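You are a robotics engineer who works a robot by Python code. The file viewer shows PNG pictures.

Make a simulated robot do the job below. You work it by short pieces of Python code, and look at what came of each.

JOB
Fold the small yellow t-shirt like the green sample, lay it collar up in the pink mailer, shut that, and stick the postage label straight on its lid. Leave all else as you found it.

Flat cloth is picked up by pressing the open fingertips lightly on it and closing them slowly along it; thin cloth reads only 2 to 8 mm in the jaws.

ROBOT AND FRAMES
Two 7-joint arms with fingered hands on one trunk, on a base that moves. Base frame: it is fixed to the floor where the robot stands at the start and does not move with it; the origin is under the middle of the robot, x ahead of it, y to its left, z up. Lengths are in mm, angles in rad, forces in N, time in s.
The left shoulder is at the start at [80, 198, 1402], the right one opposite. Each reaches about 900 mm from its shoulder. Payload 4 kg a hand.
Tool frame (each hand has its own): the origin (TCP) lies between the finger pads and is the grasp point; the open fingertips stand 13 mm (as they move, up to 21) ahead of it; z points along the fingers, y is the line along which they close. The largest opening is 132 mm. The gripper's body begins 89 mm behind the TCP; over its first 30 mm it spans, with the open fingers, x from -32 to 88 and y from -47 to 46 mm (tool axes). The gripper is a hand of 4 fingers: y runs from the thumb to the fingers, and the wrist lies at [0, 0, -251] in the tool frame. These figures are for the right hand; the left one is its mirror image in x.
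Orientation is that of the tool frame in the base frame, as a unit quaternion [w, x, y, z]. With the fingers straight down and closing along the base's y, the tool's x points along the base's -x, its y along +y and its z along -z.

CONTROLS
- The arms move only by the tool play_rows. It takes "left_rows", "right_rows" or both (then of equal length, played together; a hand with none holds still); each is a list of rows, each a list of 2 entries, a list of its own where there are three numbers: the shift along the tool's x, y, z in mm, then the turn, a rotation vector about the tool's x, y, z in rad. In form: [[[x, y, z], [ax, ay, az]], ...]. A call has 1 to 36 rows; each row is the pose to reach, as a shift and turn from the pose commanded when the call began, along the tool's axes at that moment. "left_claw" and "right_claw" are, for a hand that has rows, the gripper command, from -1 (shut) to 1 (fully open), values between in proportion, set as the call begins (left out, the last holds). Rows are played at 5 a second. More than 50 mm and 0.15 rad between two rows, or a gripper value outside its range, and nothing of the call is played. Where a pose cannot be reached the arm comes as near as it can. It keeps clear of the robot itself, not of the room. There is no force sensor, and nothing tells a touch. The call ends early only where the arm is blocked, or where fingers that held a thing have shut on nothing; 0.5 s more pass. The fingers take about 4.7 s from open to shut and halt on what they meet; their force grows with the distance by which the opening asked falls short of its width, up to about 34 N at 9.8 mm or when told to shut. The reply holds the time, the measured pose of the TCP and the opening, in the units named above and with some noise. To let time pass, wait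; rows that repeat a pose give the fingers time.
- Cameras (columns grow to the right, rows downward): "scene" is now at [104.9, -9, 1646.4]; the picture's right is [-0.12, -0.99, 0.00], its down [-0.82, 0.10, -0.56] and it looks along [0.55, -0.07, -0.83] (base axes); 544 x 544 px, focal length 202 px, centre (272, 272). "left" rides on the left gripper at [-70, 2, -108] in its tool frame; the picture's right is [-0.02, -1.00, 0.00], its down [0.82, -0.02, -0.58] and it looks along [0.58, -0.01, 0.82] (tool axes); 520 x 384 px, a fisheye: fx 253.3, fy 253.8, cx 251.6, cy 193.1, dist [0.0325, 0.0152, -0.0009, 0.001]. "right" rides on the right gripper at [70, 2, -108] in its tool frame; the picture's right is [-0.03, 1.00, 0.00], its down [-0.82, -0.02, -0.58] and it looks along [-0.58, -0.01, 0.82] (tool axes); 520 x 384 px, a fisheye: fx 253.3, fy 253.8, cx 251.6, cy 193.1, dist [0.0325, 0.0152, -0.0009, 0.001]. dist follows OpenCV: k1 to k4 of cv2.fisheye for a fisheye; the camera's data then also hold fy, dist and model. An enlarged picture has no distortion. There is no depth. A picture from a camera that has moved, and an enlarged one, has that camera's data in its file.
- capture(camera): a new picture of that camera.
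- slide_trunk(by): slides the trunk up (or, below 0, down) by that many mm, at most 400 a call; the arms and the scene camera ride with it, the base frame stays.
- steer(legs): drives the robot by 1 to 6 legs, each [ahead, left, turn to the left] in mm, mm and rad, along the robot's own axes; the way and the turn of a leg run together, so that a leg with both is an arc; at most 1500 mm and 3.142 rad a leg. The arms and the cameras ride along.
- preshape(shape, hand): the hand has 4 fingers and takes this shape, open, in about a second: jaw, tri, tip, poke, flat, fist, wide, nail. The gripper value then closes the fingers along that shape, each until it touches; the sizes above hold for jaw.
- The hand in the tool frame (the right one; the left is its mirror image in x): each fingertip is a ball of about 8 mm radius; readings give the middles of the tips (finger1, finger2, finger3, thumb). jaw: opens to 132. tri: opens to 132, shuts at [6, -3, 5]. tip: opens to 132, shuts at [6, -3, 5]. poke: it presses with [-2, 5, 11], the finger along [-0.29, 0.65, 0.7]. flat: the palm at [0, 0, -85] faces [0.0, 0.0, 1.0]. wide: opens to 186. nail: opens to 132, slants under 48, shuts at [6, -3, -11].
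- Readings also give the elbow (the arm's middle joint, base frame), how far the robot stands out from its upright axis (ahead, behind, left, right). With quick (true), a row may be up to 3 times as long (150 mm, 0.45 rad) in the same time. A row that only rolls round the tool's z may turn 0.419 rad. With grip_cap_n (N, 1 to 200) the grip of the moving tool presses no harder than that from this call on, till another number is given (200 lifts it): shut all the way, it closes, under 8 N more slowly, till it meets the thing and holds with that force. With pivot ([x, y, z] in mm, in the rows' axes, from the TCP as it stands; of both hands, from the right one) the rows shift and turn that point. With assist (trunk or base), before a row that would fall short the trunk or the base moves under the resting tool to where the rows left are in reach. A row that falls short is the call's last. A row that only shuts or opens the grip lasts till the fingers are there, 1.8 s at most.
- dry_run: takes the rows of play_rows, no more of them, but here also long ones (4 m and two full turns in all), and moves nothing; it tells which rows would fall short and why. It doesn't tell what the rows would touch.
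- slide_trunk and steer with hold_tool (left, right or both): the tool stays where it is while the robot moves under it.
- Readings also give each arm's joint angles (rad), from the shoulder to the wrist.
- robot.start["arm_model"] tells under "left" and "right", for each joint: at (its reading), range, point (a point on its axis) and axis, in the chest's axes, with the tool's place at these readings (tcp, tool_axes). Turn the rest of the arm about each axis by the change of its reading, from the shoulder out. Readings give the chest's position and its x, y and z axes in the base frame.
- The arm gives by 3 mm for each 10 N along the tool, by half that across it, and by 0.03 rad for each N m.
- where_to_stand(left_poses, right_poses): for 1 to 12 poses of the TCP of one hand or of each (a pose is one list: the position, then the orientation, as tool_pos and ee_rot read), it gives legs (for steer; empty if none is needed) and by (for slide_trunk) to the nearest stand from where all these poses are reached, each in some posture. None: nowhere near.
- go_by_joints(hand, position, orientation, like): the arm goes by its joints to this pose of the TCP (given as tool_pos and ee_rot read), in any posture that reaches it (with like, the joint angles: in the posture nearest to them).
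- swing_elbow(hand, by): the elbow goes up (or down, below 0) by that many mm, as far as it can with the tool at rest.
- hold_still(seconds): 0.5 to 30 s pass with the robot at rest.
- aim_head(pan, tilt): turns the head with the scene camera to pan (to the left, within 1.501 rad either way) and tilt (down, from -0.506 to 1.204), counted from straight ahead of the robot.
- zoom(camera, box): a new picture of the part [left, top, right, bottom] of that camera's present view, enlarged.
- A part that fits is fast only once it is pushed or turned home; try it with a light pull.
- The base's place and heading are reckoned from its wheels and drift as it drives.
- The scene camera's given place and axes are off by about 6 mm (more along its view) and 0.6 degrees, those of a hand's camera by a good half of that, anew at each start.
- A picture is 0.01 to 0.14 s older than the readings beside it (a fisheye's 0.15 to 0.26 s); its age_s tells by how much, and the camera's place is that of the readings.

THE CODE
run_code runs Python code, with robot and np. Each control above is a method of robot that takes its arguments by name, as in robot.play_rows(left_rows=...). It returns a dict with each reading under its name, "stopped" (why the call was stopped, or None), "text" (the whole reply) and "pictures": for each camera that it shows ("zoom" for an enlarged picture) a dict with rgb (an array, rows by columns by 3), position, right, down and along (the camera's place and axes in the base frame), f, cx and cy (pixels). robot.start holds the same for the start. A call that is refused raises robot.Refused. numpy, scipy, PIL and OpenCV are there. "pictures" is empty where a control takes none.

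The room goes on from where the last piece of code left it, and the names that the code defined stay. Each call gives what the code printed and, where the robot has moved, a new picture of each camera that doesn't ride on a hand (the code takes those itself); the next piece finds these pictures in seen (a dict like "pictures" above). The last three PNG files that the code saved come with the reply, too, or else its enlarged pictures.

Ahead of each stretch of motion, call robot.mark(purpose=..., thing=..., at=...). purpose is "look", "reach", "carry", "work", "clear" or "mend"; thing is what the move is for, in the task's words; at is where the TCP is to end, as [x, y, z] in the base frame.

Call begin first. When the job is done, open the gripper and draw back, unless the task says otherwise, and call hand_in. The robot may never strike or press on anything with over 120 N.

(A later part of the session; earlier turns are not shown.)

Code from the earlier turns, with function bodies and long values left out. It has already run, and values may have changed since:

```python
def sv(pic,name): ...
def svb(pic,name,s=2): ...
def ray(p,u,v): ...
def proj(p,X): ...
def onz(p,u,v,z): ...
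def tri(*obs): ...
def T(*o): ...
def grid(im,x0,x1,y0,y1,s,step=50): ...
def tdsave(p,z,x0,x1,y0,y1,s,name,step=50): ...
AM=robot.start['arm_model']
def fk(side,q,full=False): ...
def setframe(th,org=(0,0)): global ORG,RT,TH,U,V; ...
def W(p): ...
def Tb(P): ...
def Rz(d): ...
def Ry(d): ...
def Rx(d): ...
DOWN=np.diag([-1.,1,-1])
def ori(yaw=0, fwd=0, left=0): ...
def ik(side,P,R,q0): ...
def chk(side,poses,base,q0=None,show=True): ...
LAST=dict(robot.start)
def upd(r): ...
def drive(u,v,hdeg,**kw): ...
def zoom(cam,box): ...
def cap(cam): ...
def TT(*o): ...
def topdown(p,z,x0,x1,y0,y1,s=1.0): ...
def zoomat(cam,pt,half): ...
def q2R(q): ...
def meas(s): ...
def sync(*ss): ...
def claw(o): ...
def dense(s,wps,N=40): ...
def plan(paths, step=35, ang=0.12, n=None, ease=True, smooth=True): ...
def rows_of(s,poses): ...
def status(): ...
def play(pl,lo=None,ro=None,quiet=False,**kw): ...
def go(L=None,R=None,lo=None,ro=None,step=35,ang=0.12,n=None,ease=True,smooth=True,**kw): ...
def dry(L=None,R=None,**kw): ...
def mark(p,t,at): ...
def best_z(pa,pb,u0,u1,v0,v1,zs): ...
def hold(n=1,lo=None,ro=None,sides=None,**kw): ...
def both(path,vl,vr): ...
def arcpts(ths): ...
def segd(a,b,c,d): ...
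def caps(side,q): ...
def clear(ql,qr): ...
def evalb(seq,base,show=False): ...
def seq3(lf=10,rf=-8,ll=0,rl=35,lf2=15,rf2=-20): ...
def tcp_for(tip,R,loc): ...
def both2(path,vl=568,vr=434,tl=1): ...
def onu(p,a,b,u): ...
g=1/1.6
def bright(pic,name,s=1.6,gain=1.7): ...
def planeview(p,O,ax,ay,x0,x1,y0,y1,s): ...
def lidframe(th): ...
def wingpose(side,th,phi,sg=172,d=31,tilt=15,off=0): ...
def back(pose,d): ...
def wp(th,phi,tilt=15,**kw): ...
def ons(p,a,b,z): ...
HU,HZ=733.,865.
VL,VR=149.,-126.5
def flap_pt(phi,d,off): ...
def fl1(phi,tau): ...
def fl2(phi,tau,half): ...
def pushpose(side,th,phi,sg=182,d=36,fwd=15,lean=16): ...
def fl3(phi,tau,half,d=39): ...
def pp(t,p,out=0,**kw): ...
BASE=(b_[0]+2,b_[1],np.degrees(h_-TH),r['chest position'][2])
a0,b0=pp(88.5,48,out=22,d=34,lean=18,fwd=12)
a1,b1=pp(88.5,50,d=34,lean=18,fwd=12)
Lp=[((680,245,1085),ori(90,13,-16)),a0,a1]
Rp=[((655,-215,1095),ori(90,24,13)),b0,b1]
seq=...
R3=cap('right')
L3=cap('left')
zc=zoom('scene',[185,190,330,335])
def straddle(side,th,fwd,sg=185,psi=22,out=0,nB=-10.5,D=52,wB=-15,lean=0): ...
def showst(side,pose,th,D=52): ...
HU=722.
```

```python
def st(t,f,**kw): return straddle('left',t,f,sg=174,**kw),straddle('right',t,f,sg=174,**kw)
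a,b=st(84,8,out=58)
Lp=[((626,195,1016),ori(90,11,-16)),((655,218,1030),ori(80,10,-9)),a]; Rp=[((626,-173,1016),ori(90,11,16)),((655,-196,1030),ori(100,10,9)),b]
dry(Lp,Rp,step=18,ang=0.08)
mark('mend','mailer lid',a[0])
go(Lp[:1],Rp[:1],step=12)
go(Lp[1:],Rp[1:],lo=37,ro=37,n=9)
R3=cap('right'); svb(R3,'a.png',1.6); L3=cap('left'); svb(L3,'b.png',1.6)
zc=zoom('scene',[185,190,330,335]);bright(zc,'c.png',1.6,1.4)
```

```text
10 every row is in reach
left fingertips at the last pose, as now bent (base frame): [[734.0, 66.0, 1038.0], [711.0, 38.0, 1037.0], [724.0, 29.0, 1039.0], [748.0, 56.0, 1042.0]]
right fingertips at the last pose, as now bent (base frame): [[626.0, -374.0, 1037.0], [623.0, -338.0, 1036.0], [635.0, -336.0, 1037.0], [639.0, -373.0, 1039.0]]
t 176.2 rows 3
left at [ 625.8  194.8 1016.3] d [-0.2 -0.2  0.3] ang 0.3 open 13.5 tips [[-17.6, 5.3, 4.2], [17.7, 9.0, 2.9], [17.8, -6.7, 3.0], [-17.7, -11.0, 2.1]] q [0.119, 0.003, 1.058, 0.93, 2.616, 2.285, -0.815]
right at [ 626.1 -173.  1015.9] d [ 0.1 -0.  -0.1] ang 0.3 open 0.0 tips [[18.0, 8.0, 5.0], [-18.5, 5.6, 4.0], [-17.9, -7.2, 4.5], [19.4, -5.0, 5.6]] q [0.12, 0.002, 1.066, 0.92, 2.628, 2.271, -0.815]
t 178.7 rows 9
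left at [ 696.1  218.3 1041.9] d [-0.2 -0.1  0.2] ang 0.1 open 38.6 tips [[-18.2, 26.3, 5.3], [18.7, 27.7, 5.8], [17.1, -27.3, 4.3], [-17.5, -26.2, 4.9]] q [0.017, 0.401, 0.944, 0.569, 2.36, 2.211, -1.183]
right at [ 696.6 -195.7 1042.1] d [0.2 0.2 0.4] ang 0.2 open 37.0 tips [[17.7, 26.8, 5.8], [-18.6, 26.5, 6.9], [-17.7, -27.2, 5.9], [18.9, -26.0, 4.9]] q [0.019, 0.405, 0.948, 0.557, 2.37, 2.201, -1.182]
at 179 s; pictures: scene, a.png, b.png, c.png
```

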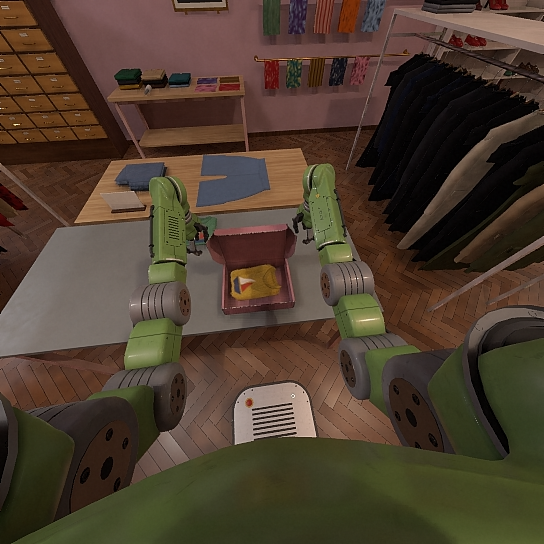

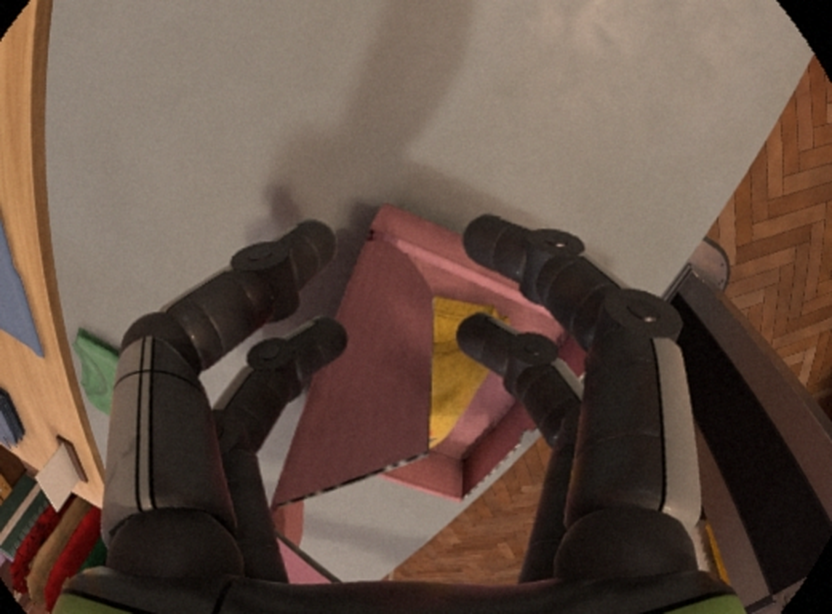

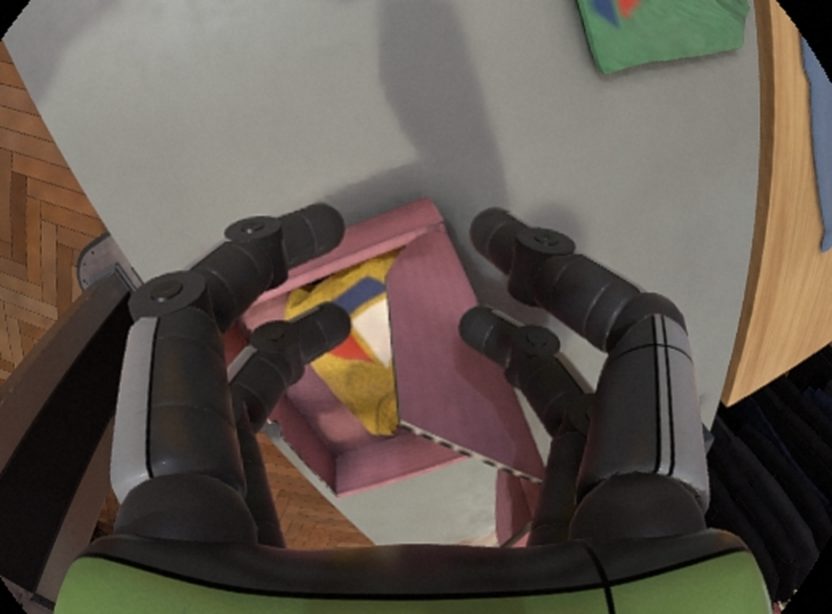

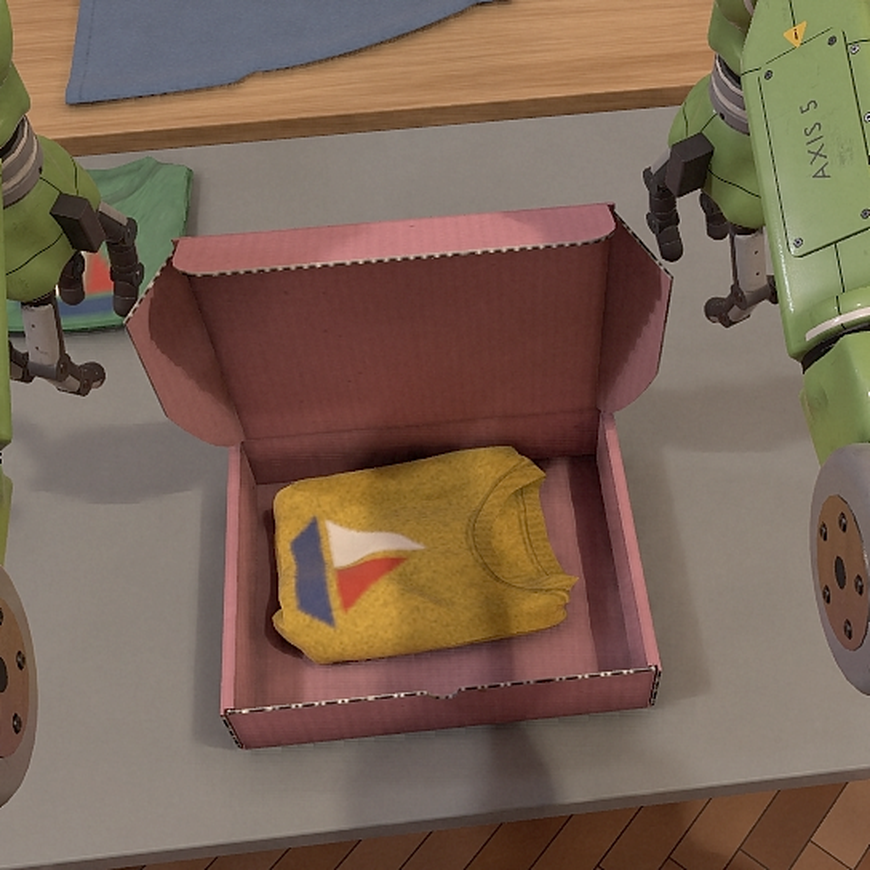

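```python
print('L wing tip',TT((L3,400*g,423*g),(zc,126*g,322*g)))
print('R wing tip',TT((R3,429*g,452*g),(zc,672*g,277*g)))
print('L wing root',TT((L3,541*g,482*g),(zc,173*g,258*g)))
print('R wing root',TT((R3,273*g,507*g),(zc,617*g,218*g)))
print('L hinge',TT((L3,441*g,224*g),(zc,234*g,445*g)))
print('R hinge',TT((R3,373*g,234*g),(zc,606*g,412*g)))
print('FL top',TT((R3,463*g,498*g),(zc,222*g,712*g)),'FR top',TT((L3,338*g,494*g),(zc,660*g,666*g)))
print('scene only: corners',ons(zc,174*g,240*g,1090),ons(zc,613*g,205*g,1090),'front',ons(zc,226*g,712*g,866),ons(zc,655*g,667*g,866),'hinge',ons(zc,240*g,443*g,866),ons(zc,602*g,410*g,866))
```

```text
L wing tip (array([ 679.5,  184.1, 1061.2]), [0.4, 0.4])
R wing tip (array([ 669.1, -157.4, 1067.3]), [0.7, 0.7])
L wing root (array([ 715.5,  151.6, 1080.1]), [2.4, 2.4])
R wing root (array([ 709.3, -126.4, 1087.1]), [2.6, 2.6])
L hinge (array([729.7, 157.1, 860. ]), [0.5, 0.5])
R hinge (array([ 719.5, -133.2,  870.1]), [1.9, 1.9])
FL top (array([501.8, 162.3, 865. ]), [0.5, 0.5]) FR top (array([ 499.2, -135.5,  859.7]), [3.0, 3.0])
scene only: corners [ 717.5  149.  1090. ] [ 714.5 -125.5 1090. ] front [501.4 159.8 866. ] [ 498.5 -132.8  866. ] hinge [726.1 151.5 866. ] [ 723.3 -132.3  866. ]
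at 179 s; pictures: none, as the robot has not moved
```

```python
HU,HZ=725.,865.; VL,VR=150.5,-125.5
def st(t,f,sg=174,**kw):
    a=straddle('left',t,f,sg=sg,**kw); b=straddle('right',t,f,sg=sg,**kw)
    return (a[0]+[1.5,0,0],a[1]),(b[0]+[-2,0,0],b[1])
seq=[st(87.5,8,out=40,nB=-13.5,D=54),st(87.5,8,out=0,nB=-13,D=54)]
mark('work','mailer lid',st(22,45)[0][0])
go([s[0] for s in seq],[s[1] for s in seq],step=10)
R3=cap('right'); svb(R3,'a.png',1.6); L3=cap('left'); svb(L3,'b.png',1.6)
zc=zoom('scene',[185,190,330,335]);bright(zc,'c.png',1.6,1.4)
```

```text
t 180.8 rows 8
left at [ 713.3  162.7 1041.7] d [ 0.3  0.4 -0.1] ang 0.2 open 38.6 tips [[-18.2, 26.3, 5.3], [18.3, 28.2, 6.0], [17.1, -27.3, 4.3], [-17.5, -26.2, 4.9]] q [-0.084, 0.515, 0.831, 0.539, 2.372, 2.166, -1.059]
right at [ 710.2 -138.3 1041.4] d [ 0.6 -1.  -0.4] ang 0.3 open 37.5 tips [[17.7, 26.8, 5.8], [-18.6, 27.8, 5.4], [-17.7, -27.2, 5.9], [18.9, -26.0, 4.9]] q [-0.087, 0.496, 0.853, 0.539, 2.375, 2.166, -1.061]
at 181 s; pictures: scene, a.png, b.png, c.png
```

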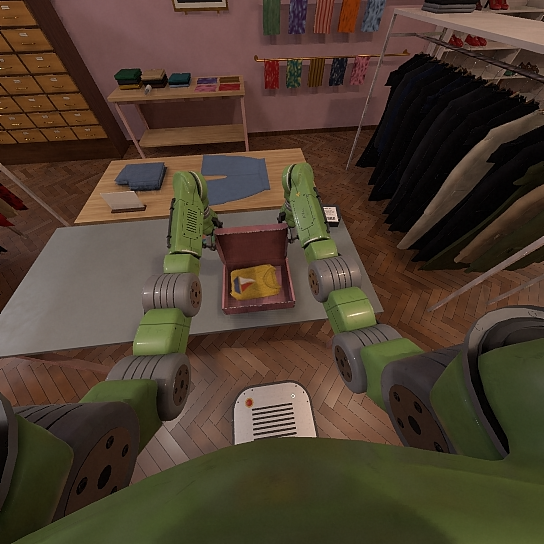

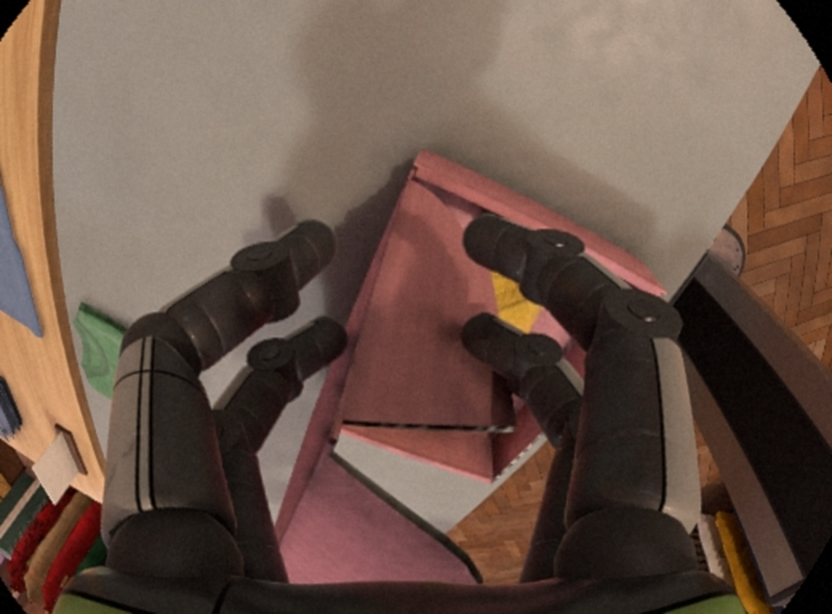

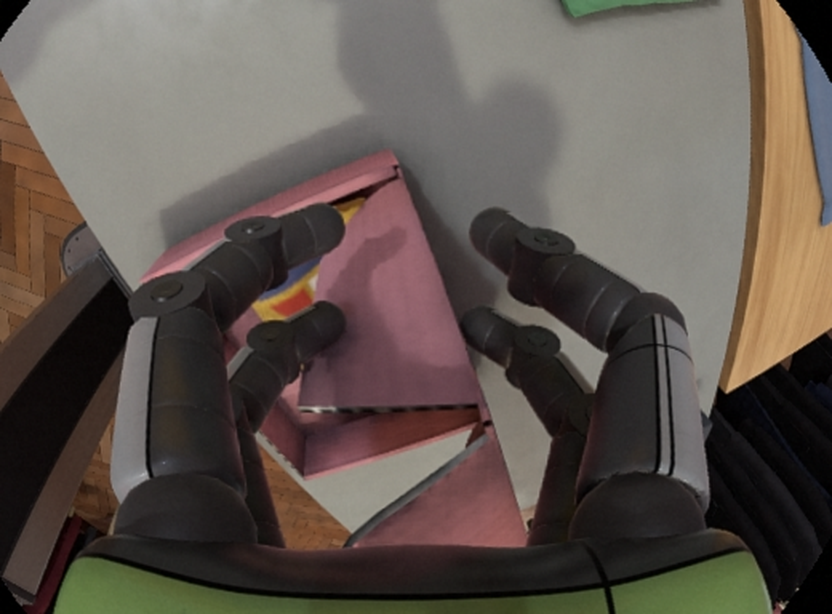

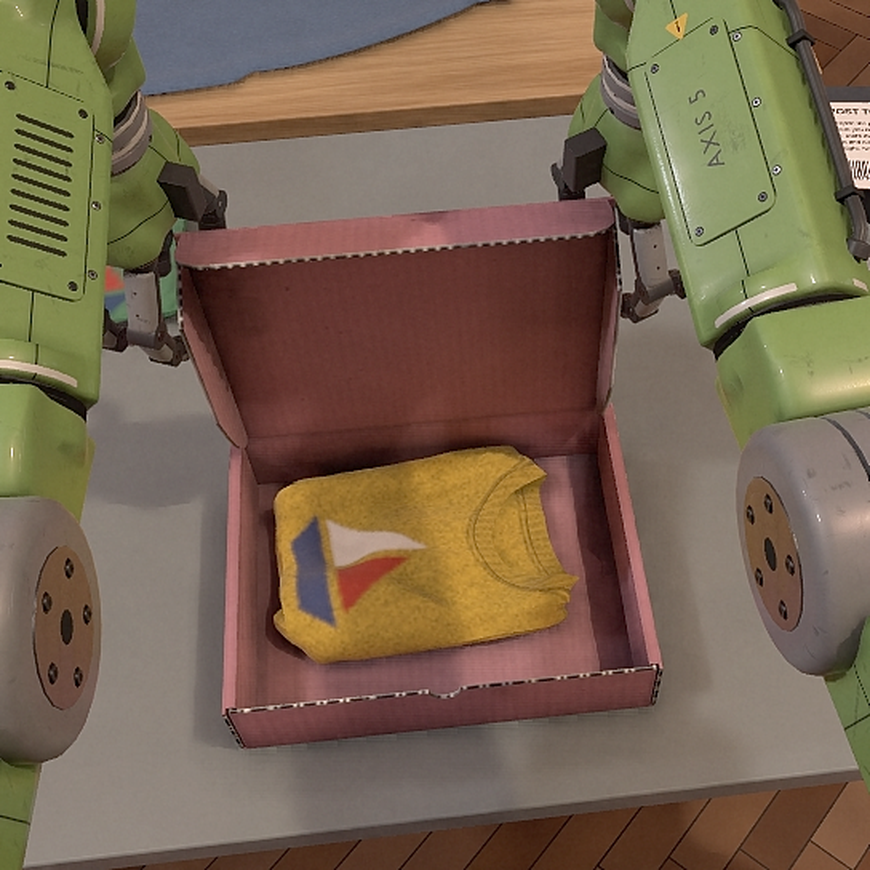

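```python
seq=[st(80,12,sg=172,out=-1,nB=-11,D=54),st(68,19,sg=170.5,out=-1,nB=-11,D=54),st(55,27,sg=169,out=-1,nB=-11,D=54)]
go([s[0] for s in seq],[s[1] for s in seq],step=11)
R3=cap('right'); svb(R3,'a.png',1.6); L3=cap('left'); svb(L3,'b.png',1.6)
zc=zoom('scene',[185,190,330,335]);bright(zc,'c.png',1.6,1.4)
```

```text
t 183.5 rows 11
left at [ 620.1  161.3 1007.1] d [ 0.  -0.   1.2] ang 0.1 open 37.8 tips [[-18.2, 26.3, 5.3], [17.4, 25.8, 4.7], [17.7, -25.9, 5.1], [-17.5, -26.2, 4.9]] q [-0.122, -0.297, 1.101, 1.22, 2.48, 1.89, -0.878]
right at [ 616.3 -137.1 1006.1] d [-0.2 -0.8  0.2] ang 0.3 open 37.0 tips [[17.7, 26.8, 5.8], [-18.6, 26.2, 5.3], [-18.2, -25.6, 4.9], [18.9, -26.0, 4.9]] q [-0.127, -0.321, 1.117, 1.223, 2.491, 1.874, -0.871]
at 184 s; pictures: scene, a.png, b.png, c.png
```

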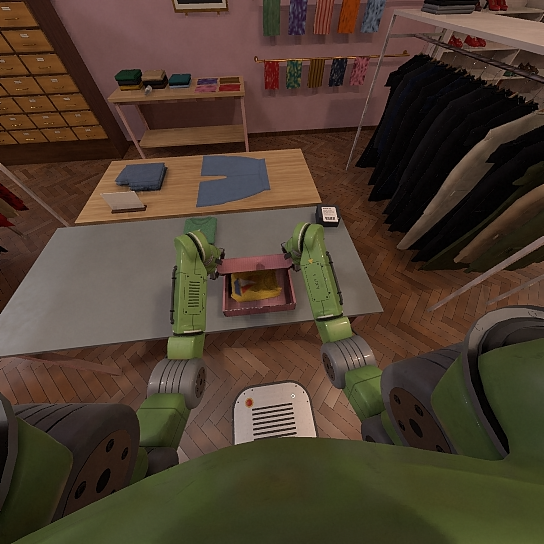

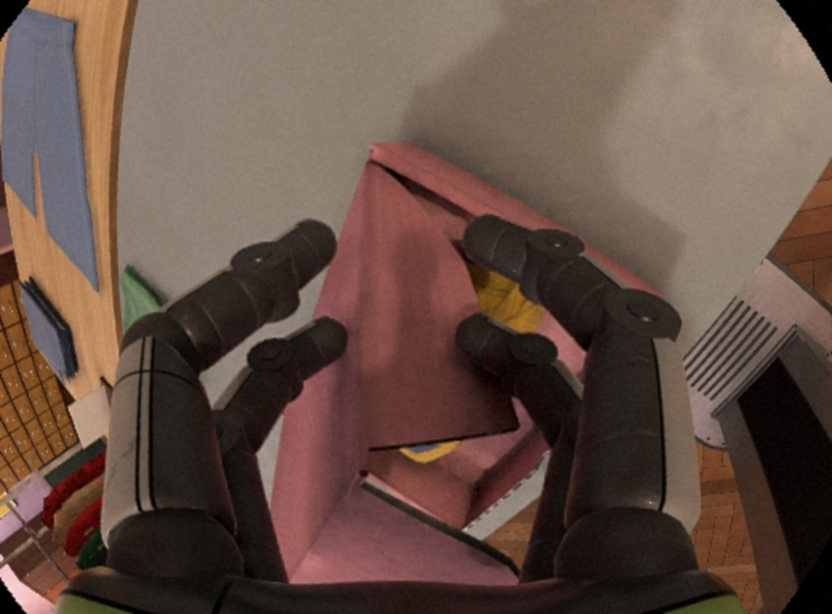

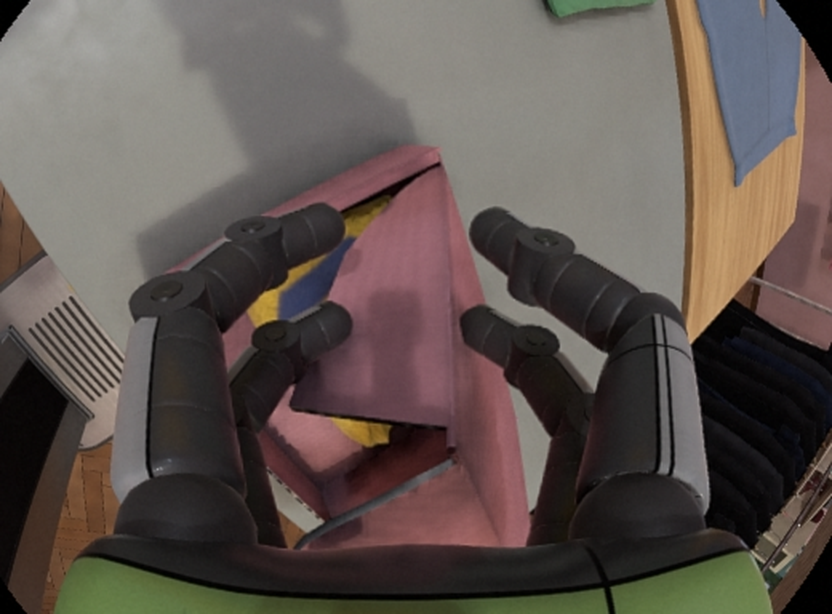

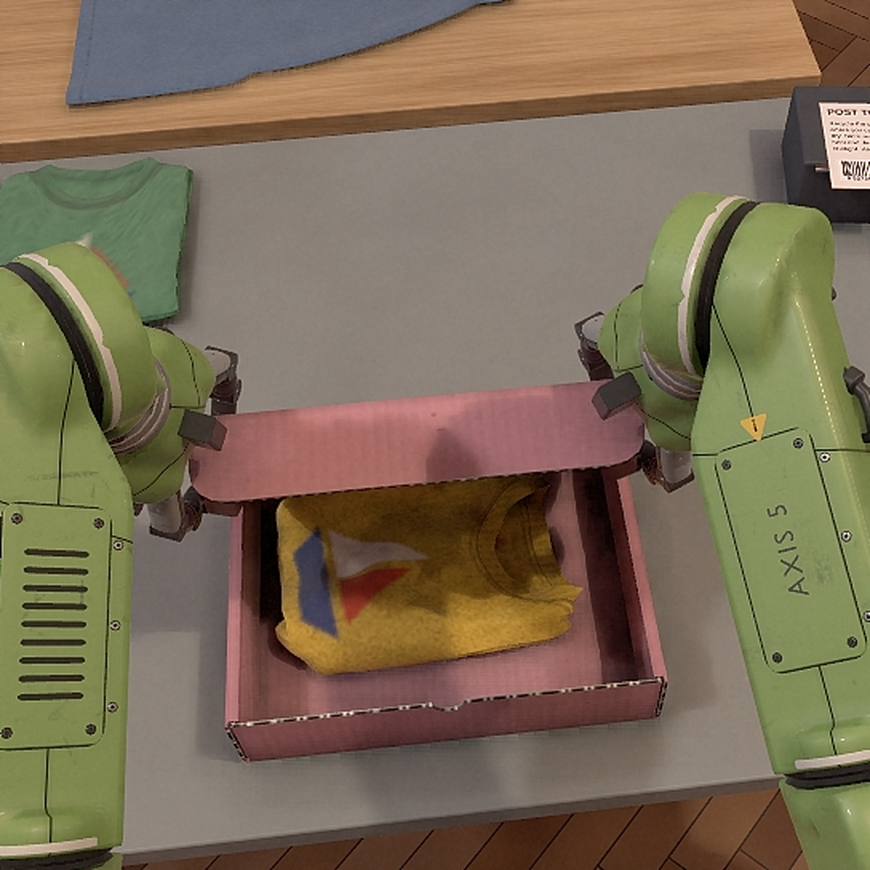

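```python
status()
zc=zoom('scene',[185,190,330,335]); bright(zc,'c.png',1.6,1.4)
pl=cap('left'); pr=cap('right')
bright(pl,'l.png',1.8,1.2); bright(pr,'r.png',1.8,1.2)
print(HU,HZ,VL,VR,BASE)
```

```text
left at [ 620.1  161.3 1007.1] d [ 0.  -0.   1.2] ang 0.1 open 37.8 tips [[-18.2, 26.3, 5.3], [17.4, 25.8, 4.7], [17.7, -25.9, 5.1], [-17.5, -26.2, 4.9]] q [-0.122, -0.297, 1.101, 1.22, 2.48, 1.89, -0.878]
right at [ 616.3 -137.1 1006.1] d [-0.2 -0.8  0.2] ang 0.3 open 37.0 tips [[17.7, 26.8, 5.8], [-18.6, 26.2, 5.3], [-18.2, -25.6, 4.9], [18.9, -26.0, 4.9]] q [-0.127, -0.321, 1.117, 1.223, 2.491, 1.874, -0.871]
725.0 865.0 150.5 -125.5 (np.float64(46.00248088138436), np.float64(11.612134871908959), np.float64(-0.33017020119208634), 1381.6)
at 184 s; pictures: c.png, l.png, r.png
```

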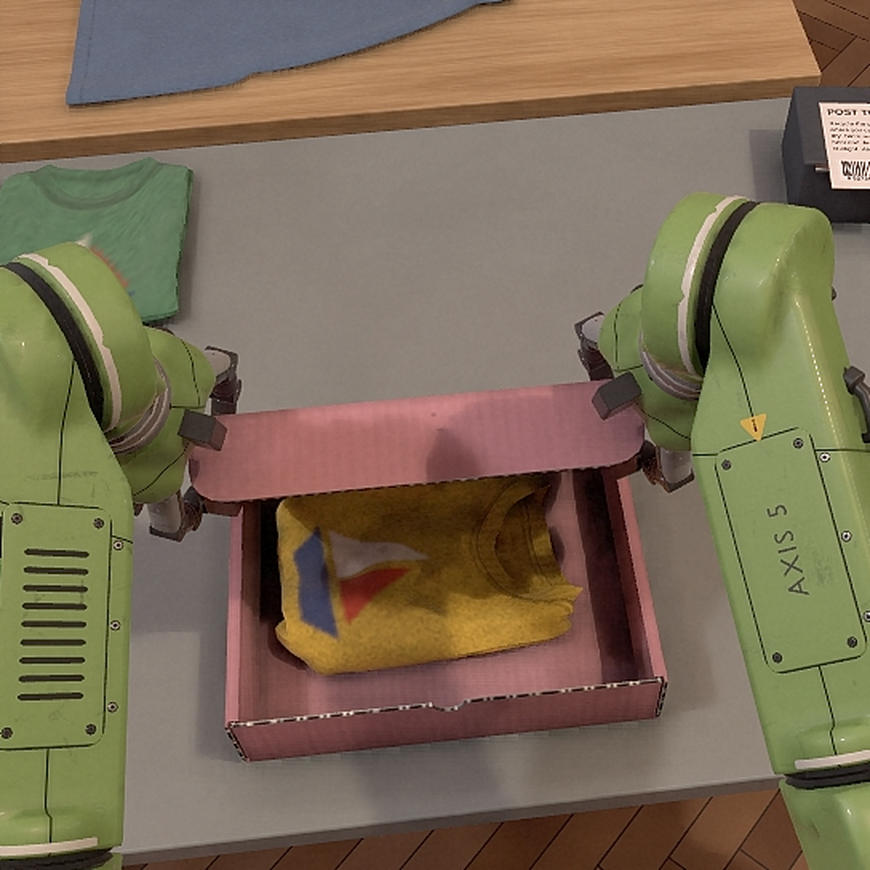

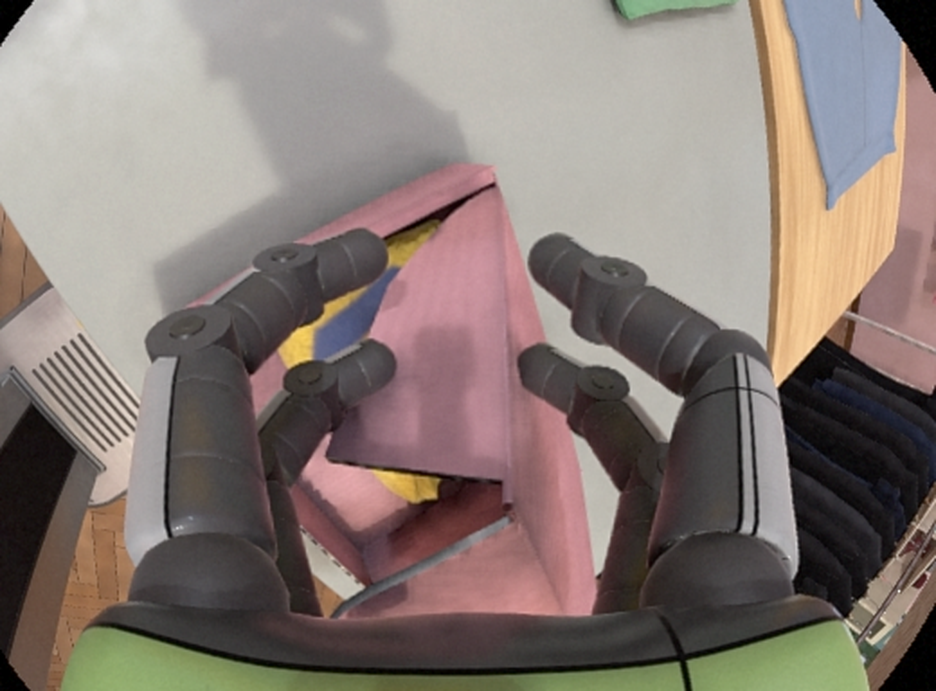

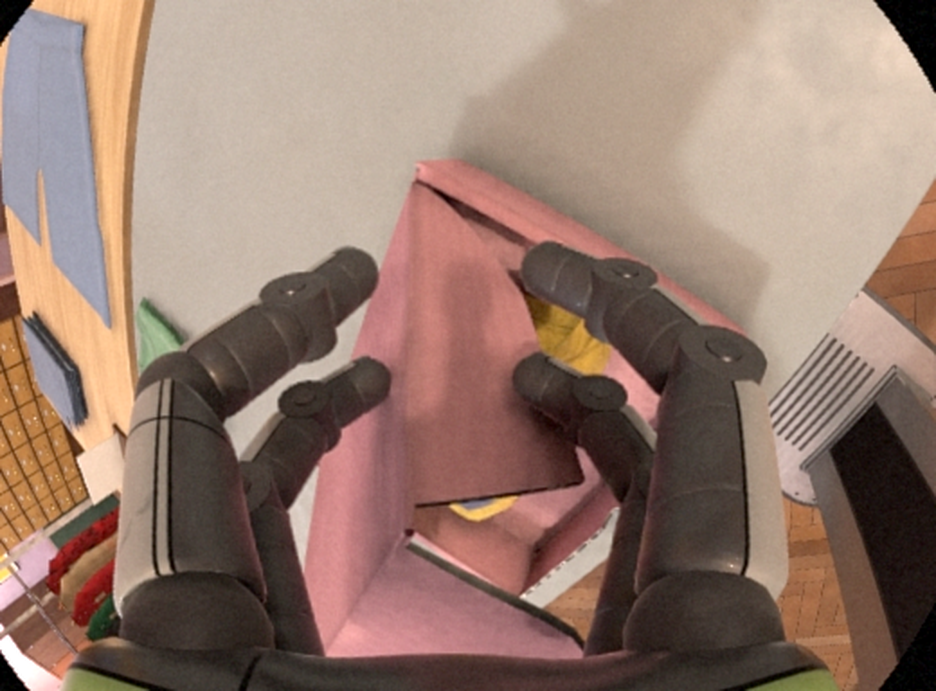

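```python
print(ons(zc,226*g,725*g,866), ons(zc,662*g,680*g,866))
print(ons(zc,243*g,760*g,802), ons(zc,657*g,716*g,802))
print('hinge L',ons(pl,495/1.8,180/1.8,865),'hinge R',ons(pr,418/1.8,178/1.8,865))
```

```text
[491.1 159.9 866. ] [ 487.4 -135.9  866. ]
[491.7 160.7 802. ] [ 488.3 -138.7  802. ]
hinge L [718.5 151.8 865. ] hinge R [ 710.8 -129.7  865. ]
at 184 s; pictures: none, as the robot has not moved
```

```python
HU=716.0
wp=[st(t,f,sg=s_,out=-1,nB=-11,D=54) for t,f,s_ in [(50,30,161),(42,35,157),(34,40,154),(27,44,152)]]
chk('left',[w[0] for w in wp],BASE,LAST['left joints'] if 'left joints' in LAST else None)
chk('right',[w[1] for w in wp],BASE,LAST['right joints'] if 'right joints' in LAST else None)
print([k_ for k_ in LAST.keys()])
print(dry([w[0] for w in wp],[w[1] for w in wp]))
```

```text
left [604.1 161.3 990.6] err 0 0 -0.13 -0.36 0.95 1.43 2.50 1.82 -0.84 elbow [ 191.4  200.  1106. ]
left [590.3 161.3 971.8] err 0 0 -0.14 -0.46 0.88 1.54 2.57 1.63 -0.73 elbow [ 154.2  204.6 1092.8]
left [578.8 161.3 952.3] err 0 0 -0.16 -0.53 0.80 1.62 2.63 1.42 -0.62 elbow [ 120.   209.8 1084.3]
left [570.4 161.3 934.7] err 0 0 -0.17 -0.58 0.72 1.66 2.66 1.23 -0.53 elbow [  95.4  214.2 1080. ]
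right [ 600.6 -136.3  990.6] err 0 0 -0.15 -0.51 1.24 1.20 2.55 1.69 -0.76 elbow [ 179.6 -178.5 1134.4]
right [ 586.8 -136.3  971.8] err 0 0 -0.16 -0.62 1.17 1.33 2.61 1.51 -0.67 elbow [ 144.3 -183.2 1120.9]
right [ 575.3 -136.3  952.3] err 0 0 -0.18 -0.70 1.09 1.41 2.65 1.31 -0.56 elbow [ 112.7 -188.4 1111.3]
right [ 566.9 -136.3  934.7] err 0 0 -0.19 -0.74 1.01 1.45 2.68 1.13 -0.47 elbow [  90.4 -192.7 1105.4]
['stopped', 'text', 'clock', 'left_tool_pos', 'left_ee_rot', 'left_opening', 'left_shape', 'left_fingertips', 'left_joint angles', 'left_elbow', 'right_tool_pos', 'right_ee_rot', 'right_opening', 'right_shape', 'right_fingertips', 'right_joint angles', 'right_elbow', 'trunk travel left (down, up)', 'robot x, y, heading', 'stands out', 'chest position', 'chest axes', 'head pan, tilt', 'pictures', 'arm_model', "left joints allow a turn about the tool's z of", "right joints allow a turn about the tool's z of", 'stopped in row 11 (right hand)', 'stopped in row 1 (right hand)']
4 every row is in reach
left fingertips at the last pose, as now bent (base frame): [[589.0, 50.0, 919.0], [572.0, 20.0, 910.0], [602.0, -7.0, 943.0], [619.0, 23.0, 953.0]]
right fingertips at the last pose, as now bent (base frame): [[504.0, -290.0, 918.0], [503.0, -255.0, 910.0], [541.0, -244.0, 943.0], [542.0, -280.0, 953.0]]
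None
at 184 s; pictures: scene
```

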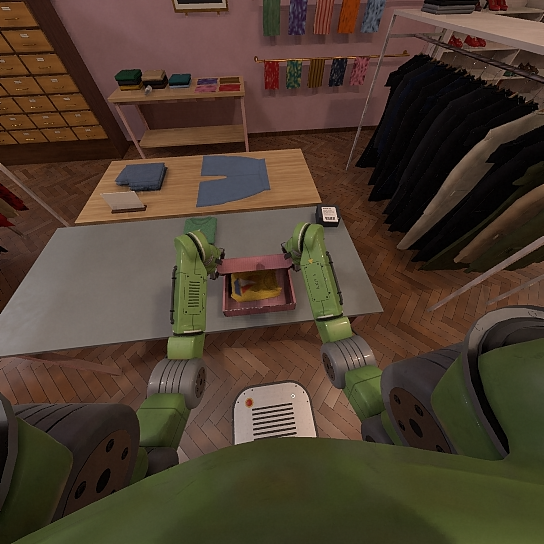

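```python
def flapgeo(th,ph,d=36,sg=185,v=-10,nT=10.5,nF=9.5,HU_=None):
    hu=HU if HU_ is None else HU_
    s,n=lidframe(th); H=np.array([hu,v,HZ]); C=H+226*s
    p=np.radians(ph); f=np.cos(p)*s+np.sin(p)*n; m=np.sin(p)*s-np.cos(p)*n
    F=C+f*d+m*nF; T=H+s*sg-n*nT
    y=(F-T); D=np.linalg.norm(y); y=y/D; fw=np.degrees(np.arctan2(-y[2],-y[0]))
    R=ori(90,fw,0)
    return (tcp_for((F+T)/2,R,[0,0,5]),R),D-16,fw,C+58*f
qR=LAST['right_joint angles']; qL=LAST['left_joint angles']
for th,ph in [(27,68),(24,85),(21,100),(18,110),(13,106),(9,100)]:
    P,o,fw,E=flapgeo(th,ph)
    print(th,ph,'open %.0f fwd %.0f'%(o,fw),'edge',E)
    chk('right',[P],BASE,qR)
for yaw in (0,20,40,180):
  for fw in (15,25):
    print(yaw,fw); chk('left',[(np.array([748,70,850.]),ori(yaw,fw,0))],BASE,qL)
print(AM['right']['range'] if 'range' in AM['right'] else AM['right'].keys())
```

```text
27 68 open 59 fwd 5 edge [470.9 -10.  929.6]
right [518.1 -10.  959.7] err 0 0 -0.45 -0.25 1.14 1.03 2.25 2.31 -0.42 elbow [ 223.8 -138.9 1140.8]
24 85 open 54 fwd 16 edge [481.4 -10.  906.2]
right [516.1 -10.  944.7] err 0 0 -0.51 -0.39 1.05 1.26 2.32 2.05 -0.22 elbow [ 183.2 -153.9 1115.5]
21 100 open 49 fwd 26 edge [493.9 -10.  889.1]
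right [515.7 -10.  931.3] err 0 0 -0.57 -0.48 0.95 1.41 2.35 1.79 -0.02 elbow [ 149.2 -170.6 1099.3]
18 110 open 45 fwd 34 edge [503.1 -10.  876.9]
right [515.3 -10.  919.5] err 0 0 -0.62 -0.54 0.87 1.48 2.34 1.58 0.14 elbow [ 126.2 -184.9 1090.4]
13 106 open 46 fwd 37 edge [498.8 -10.  857.9]
right [510.1 -10.  902.1] err 0 0 -0.65 -0.56 0.81 1.49 2.33 1.46 0.26 elbow [ 113.9 -194.1 1085.8]
9 100 open 49 fwd 38 edge [493.8 -10.  842.4]
right [506.3 -10.  888.2] err 0 0 -0.67 -0.57 0.78 1.49 2.32 1.39 0.33 elbow [ 108.4 -198.7 1083.4]
0 15
left [748.  70. 850.] err 0 0 -0.24 0.91 0.02 0.38 2.73 1.24 -1.64 elbow [ 406.4  138.9 1207.5]
0 25
left [748.  70. 850.] err 0 0 -0.26 0.53 0.36 0.54 2.69 1.18 -1.58 elbow [ 355.6  147.  1158.6]
20 15
left [748.  70. 850.] err 0 0 -0.24 0.91 0.01 0.38 2.73 1.24 -1.29 elbow [ 406.3  139.  1206.9]
20 25
left [748.  70. 850.] err 0 0 -0.26 0.53 0.35 0.55 2.69 1.18 -1.24 elbow [ 355.3  147.1 1157.4]
40 15
left [748.  70. 850.] err 0 0 -0.24 0.91 0.01 0.39 2.73 1.24 -0.94 elbow [ 406.1  139.  1206.5]
40 25
left [748.  70. 850.] err 0 0 -0.26 0.53 0.33 0.56 2.69 1.19 -0.89 elbow [ 355.   147.2 1156.3]
180 15
left [748.  70. 850.] err 0 0 -0.24 0.92 -0.02 0.42 2.72 1.25 1.49 elbow [ 405.   139.3 1203.8]
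180 25
left [748.  70. 850.] err 0 0 -0.26 0.56 0.26 0.64 2.68 1.21 1.54 elbow [ 353.5  147.6 1150.1]
[[-1.8675, 1.8675], [-1.15192, 2.16421], [-0.45379, 1.65806], [0.03491, 2.56563], [-2.86234, 2.86234], [-2.86234, 2.86234], [-3.00197, 3.00197]]
at 184 s; pictures: none, as the robot has not moved
```

```python
mark('work','mailer lid',wp[-1][0][0])
go(L=[w[0] for w in wp],R=[w[1] for w in wp],n=12)
status()
zc=zoom('scene',[185,190,330,335]); bright(zc,'c.png',1.6,1.4)
pl=cap('left'); pr=cap('right')
bright(pl,'l.png',1.8,1.2); bright(pr,'r.png',1.8,1.2)
```

```text
t 186.4 rows 12
left at [569.  161.5 935.6] d [-1.5  0.2  0.9] ang 0.3 open 37.8 tips [[-18.2, 26.3, 5.3], [18.9, 26.7, 6.5], [17.6, -26.9, 5.4], [-17.5, -26.2, 4.9]] q [-0.169, -0.618, 0.819, 1.581, 2.677, 1.201, -0.524]
right at [ 566.1 -136.8  935.2] d [-0.9 -0.5  0.5] ang 0.3 open 36.7 tips [[17.7, 26.8, 5.8], [-18.5, 26.4, 6.5], [-17.4, -27.6, 5.3], [18.9, -26.0, 4.9]] q [-0.178, -0.634, 0.831, 1.578, 2.672, 1.189, -0.508]
left at [569.  161.5 935.6] d [-1.5  0.2  0.9] ang 0.3 open 37.8 tips [[-18.2, 26.3, 5.3], [18.9, 26.7, 6.5], [17.6, -26.9, 5.4], [-17.5, -26.2, 4.9]] q [-0.169, -0.618, 0.819, 1.581, 2.677, 1.201, -0.524]
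right at [ 566.1 -136.8  935.2] d [-0.9 -0.5  0.5] ang 0.3 open 36.7 tips [[17.7, 26.8, 5.8], [-18.5, 26.4, 6.5], [-17.4, -27.6, 5.3], [18.9, -26.0, 4.9]] q [-0.178, -0.634, 0.831, 1.578, 2.672, 1.189, -0.508]
at 186 s; pictures: scene, c.png, l.png, r.png
```

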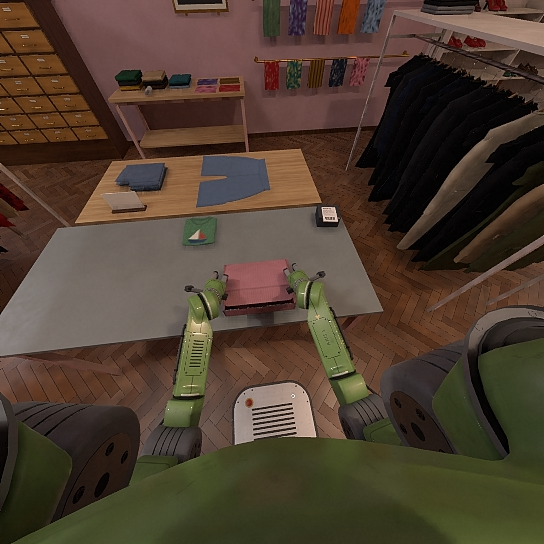

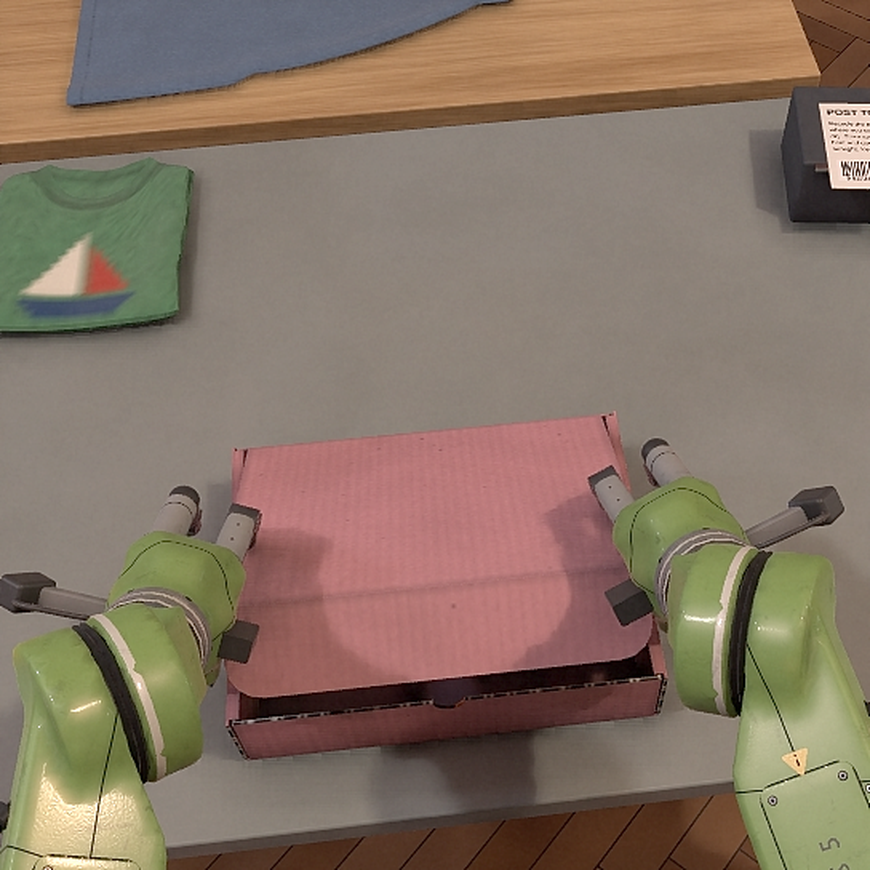

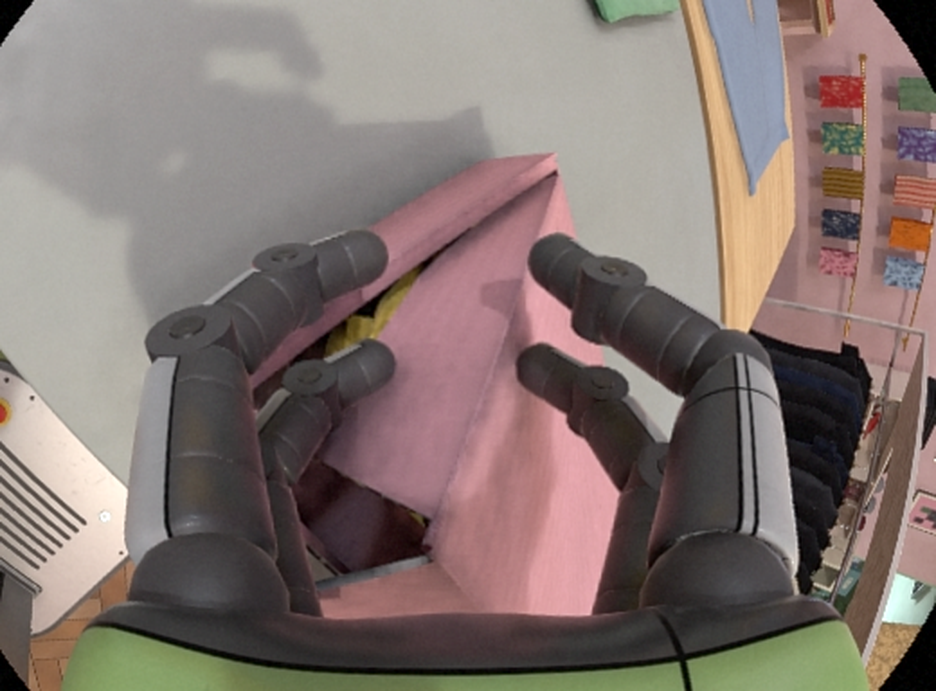

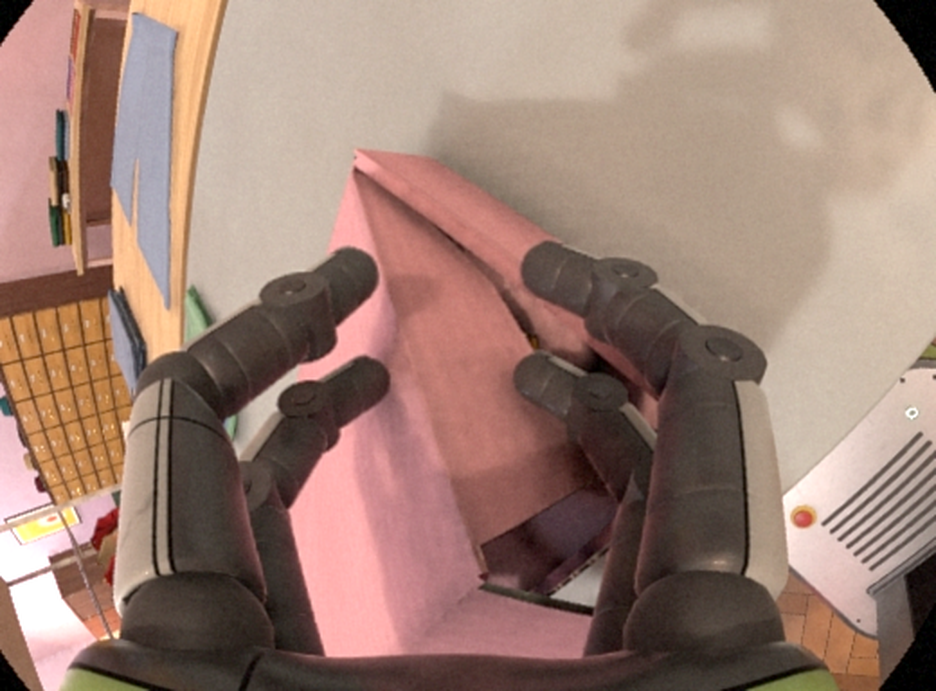

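```python
print('front',ons(zc,227*g,722*g,866), ons(zc,665*g,676*g,866))
print('rear',ons(zc,234*g,449*g,866), ons(zc,615*g,412*g,866))
print('hinge L',ons(pl,556/1.8,172/1.8,865),'hinge R',ons(pr,356/1.8,168/1.8,865))
print('crease L',TT((pl,430/1.8,550/1.8),(zc,240*g,612*g)))
print('crease R',TT((pr,483/1.8,580/1.8),(zc,632*g,566*g)))
zd1=zoom('scene',[300,190,355,245]); bright(zd1,'d.png',1.6,1.4)
zb=zoom('scene',[215,250,305,325]); bright(zb,'b.png',1.8,1.4)
```

```text
front [492.4 159.3 866. ] [ 489.2 -138.6  866. ]
rear [720.  156.5 866. ] [ 719.1 -142.6  866. ]
hinge L [719.2 149.  865. ] hinge R [ 711.7 -128.3  865. ]
crease L (array([522.4, 133.1, 958.7]), [0.3, 0.3])
crease R (array([ 515.2, -113.9,  969.2]), [3.8, 3.8])
at 186 s; pictures: d.png, b.png
```

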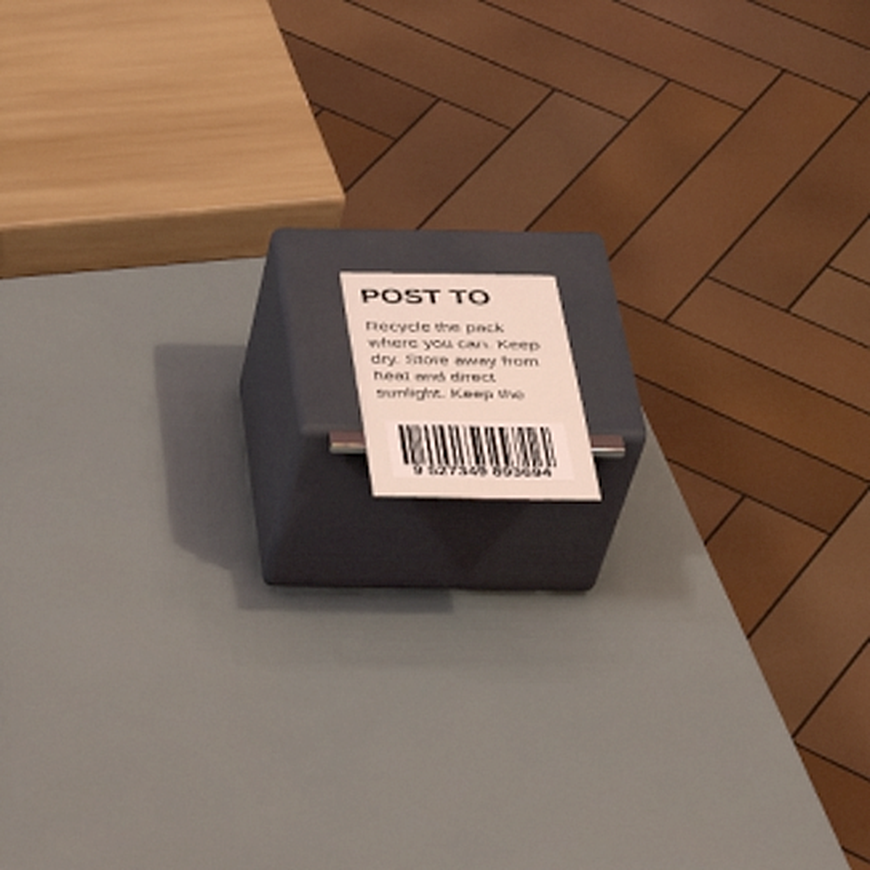

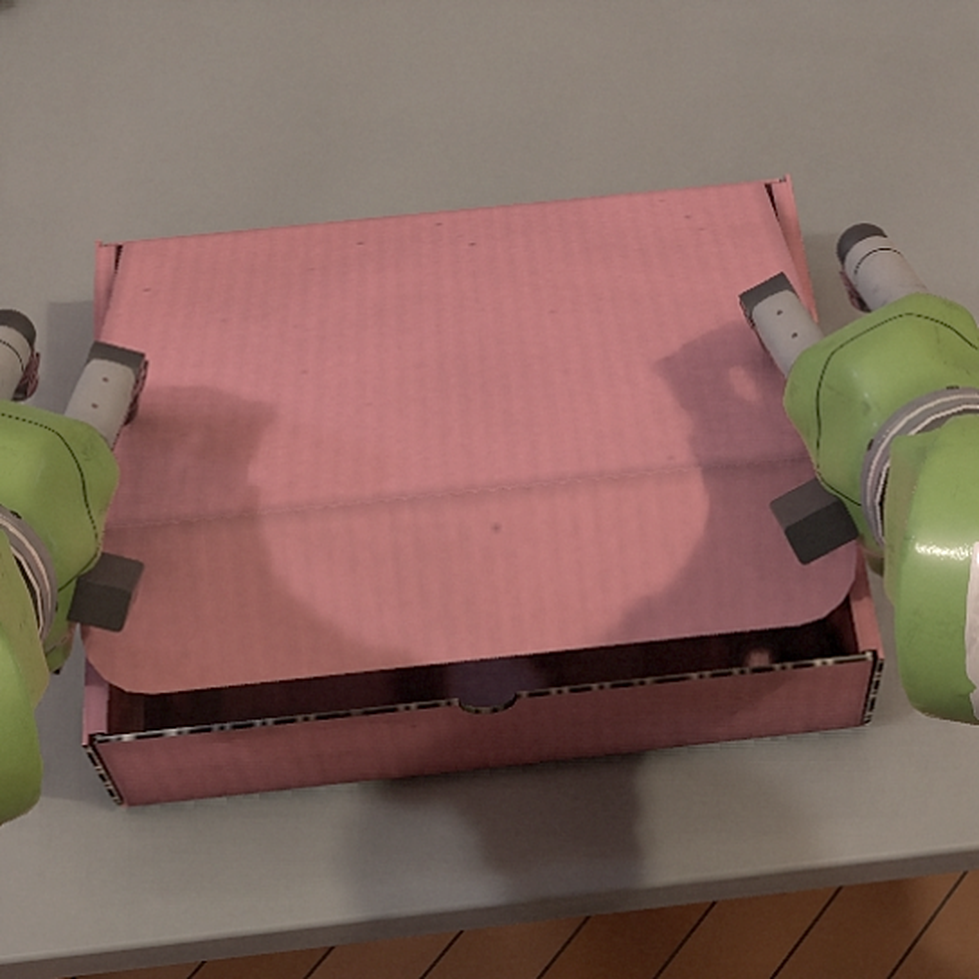

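```python
for th in (25,27,29):
    s,n=lidframe(th); C=np.array([717,12,865])+226*s
    print(th,np.array(proj(zb,C))*1.8)
    for ph in (60,68,76):
        p=np.radians(ph); E=C+58*(np.cos(p)*s+np.sin(p)*n)
        print('   ',ph,E,np.array(proj(zb,E))*1.8)
```

```text
25 [108.5 608.4]
    60 [464.7  12.  927.2] [160.4 771.8]
    68 [469.8  12.  921. ] [159.9 765.7]
    76 [475.7  12.  915.4] [158.5 756.8]
27 [102.  590.2]
    60 [467.  12. 936.] [154.1 755.4]
    68 [471.9  12.  929.6] [154.  750.3]
    76 [477.6  12.  923.8] [152.8 742.3]
29 [ 95.3 571.2]
    60 [469.6  12.  944.7] [147.6 738.2]
    68 [474.3  12.  938.1] [147.7 734. ]
    76 [479.8  12.  932.1] [146.9 726.8]
at 186 s; pictures: none, as the robot has not moved
```

```python
for th in (25,27,29):
    s,n=lidframe(th); C=np.array([717,12,865])+226*s
    print(th,np.array(proj(zb,W(C)))*1.8)
    for ph in (60,68,76):
        p=np.radians(ph); E=C+58*(np.cos(p)*s+np.sin(p)*n)
        print('   ',ph,E,np.array(proj(zb,W(E)))*1.8)
```

```text
25 [462.  524.3]
    60 [464.7  12.  927.2] [479.4 691.3]
    68 [469.8  12.  921. ] [479.  685.5]
    76 [475.7  12.  915.4] [478.4 676.7]
27 [460.  505.5]
    60 [467.  12. 936.] [477.4 674.4]
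    68 [471.9  12.  929.6] [477.2 669.4]
    76 [477.6  12.  923.8] [476.6 661.5]
29 [457.8 486. ]
    60 [469.6  12.  944.7] [475.3 656.4]
    68 [474.3  12.  938.1] [475.2 652.5]
    76 [479.8  12.  932.1] [474.8 645.4]
at 186 s; pictures: none, as the robot has not moved
```

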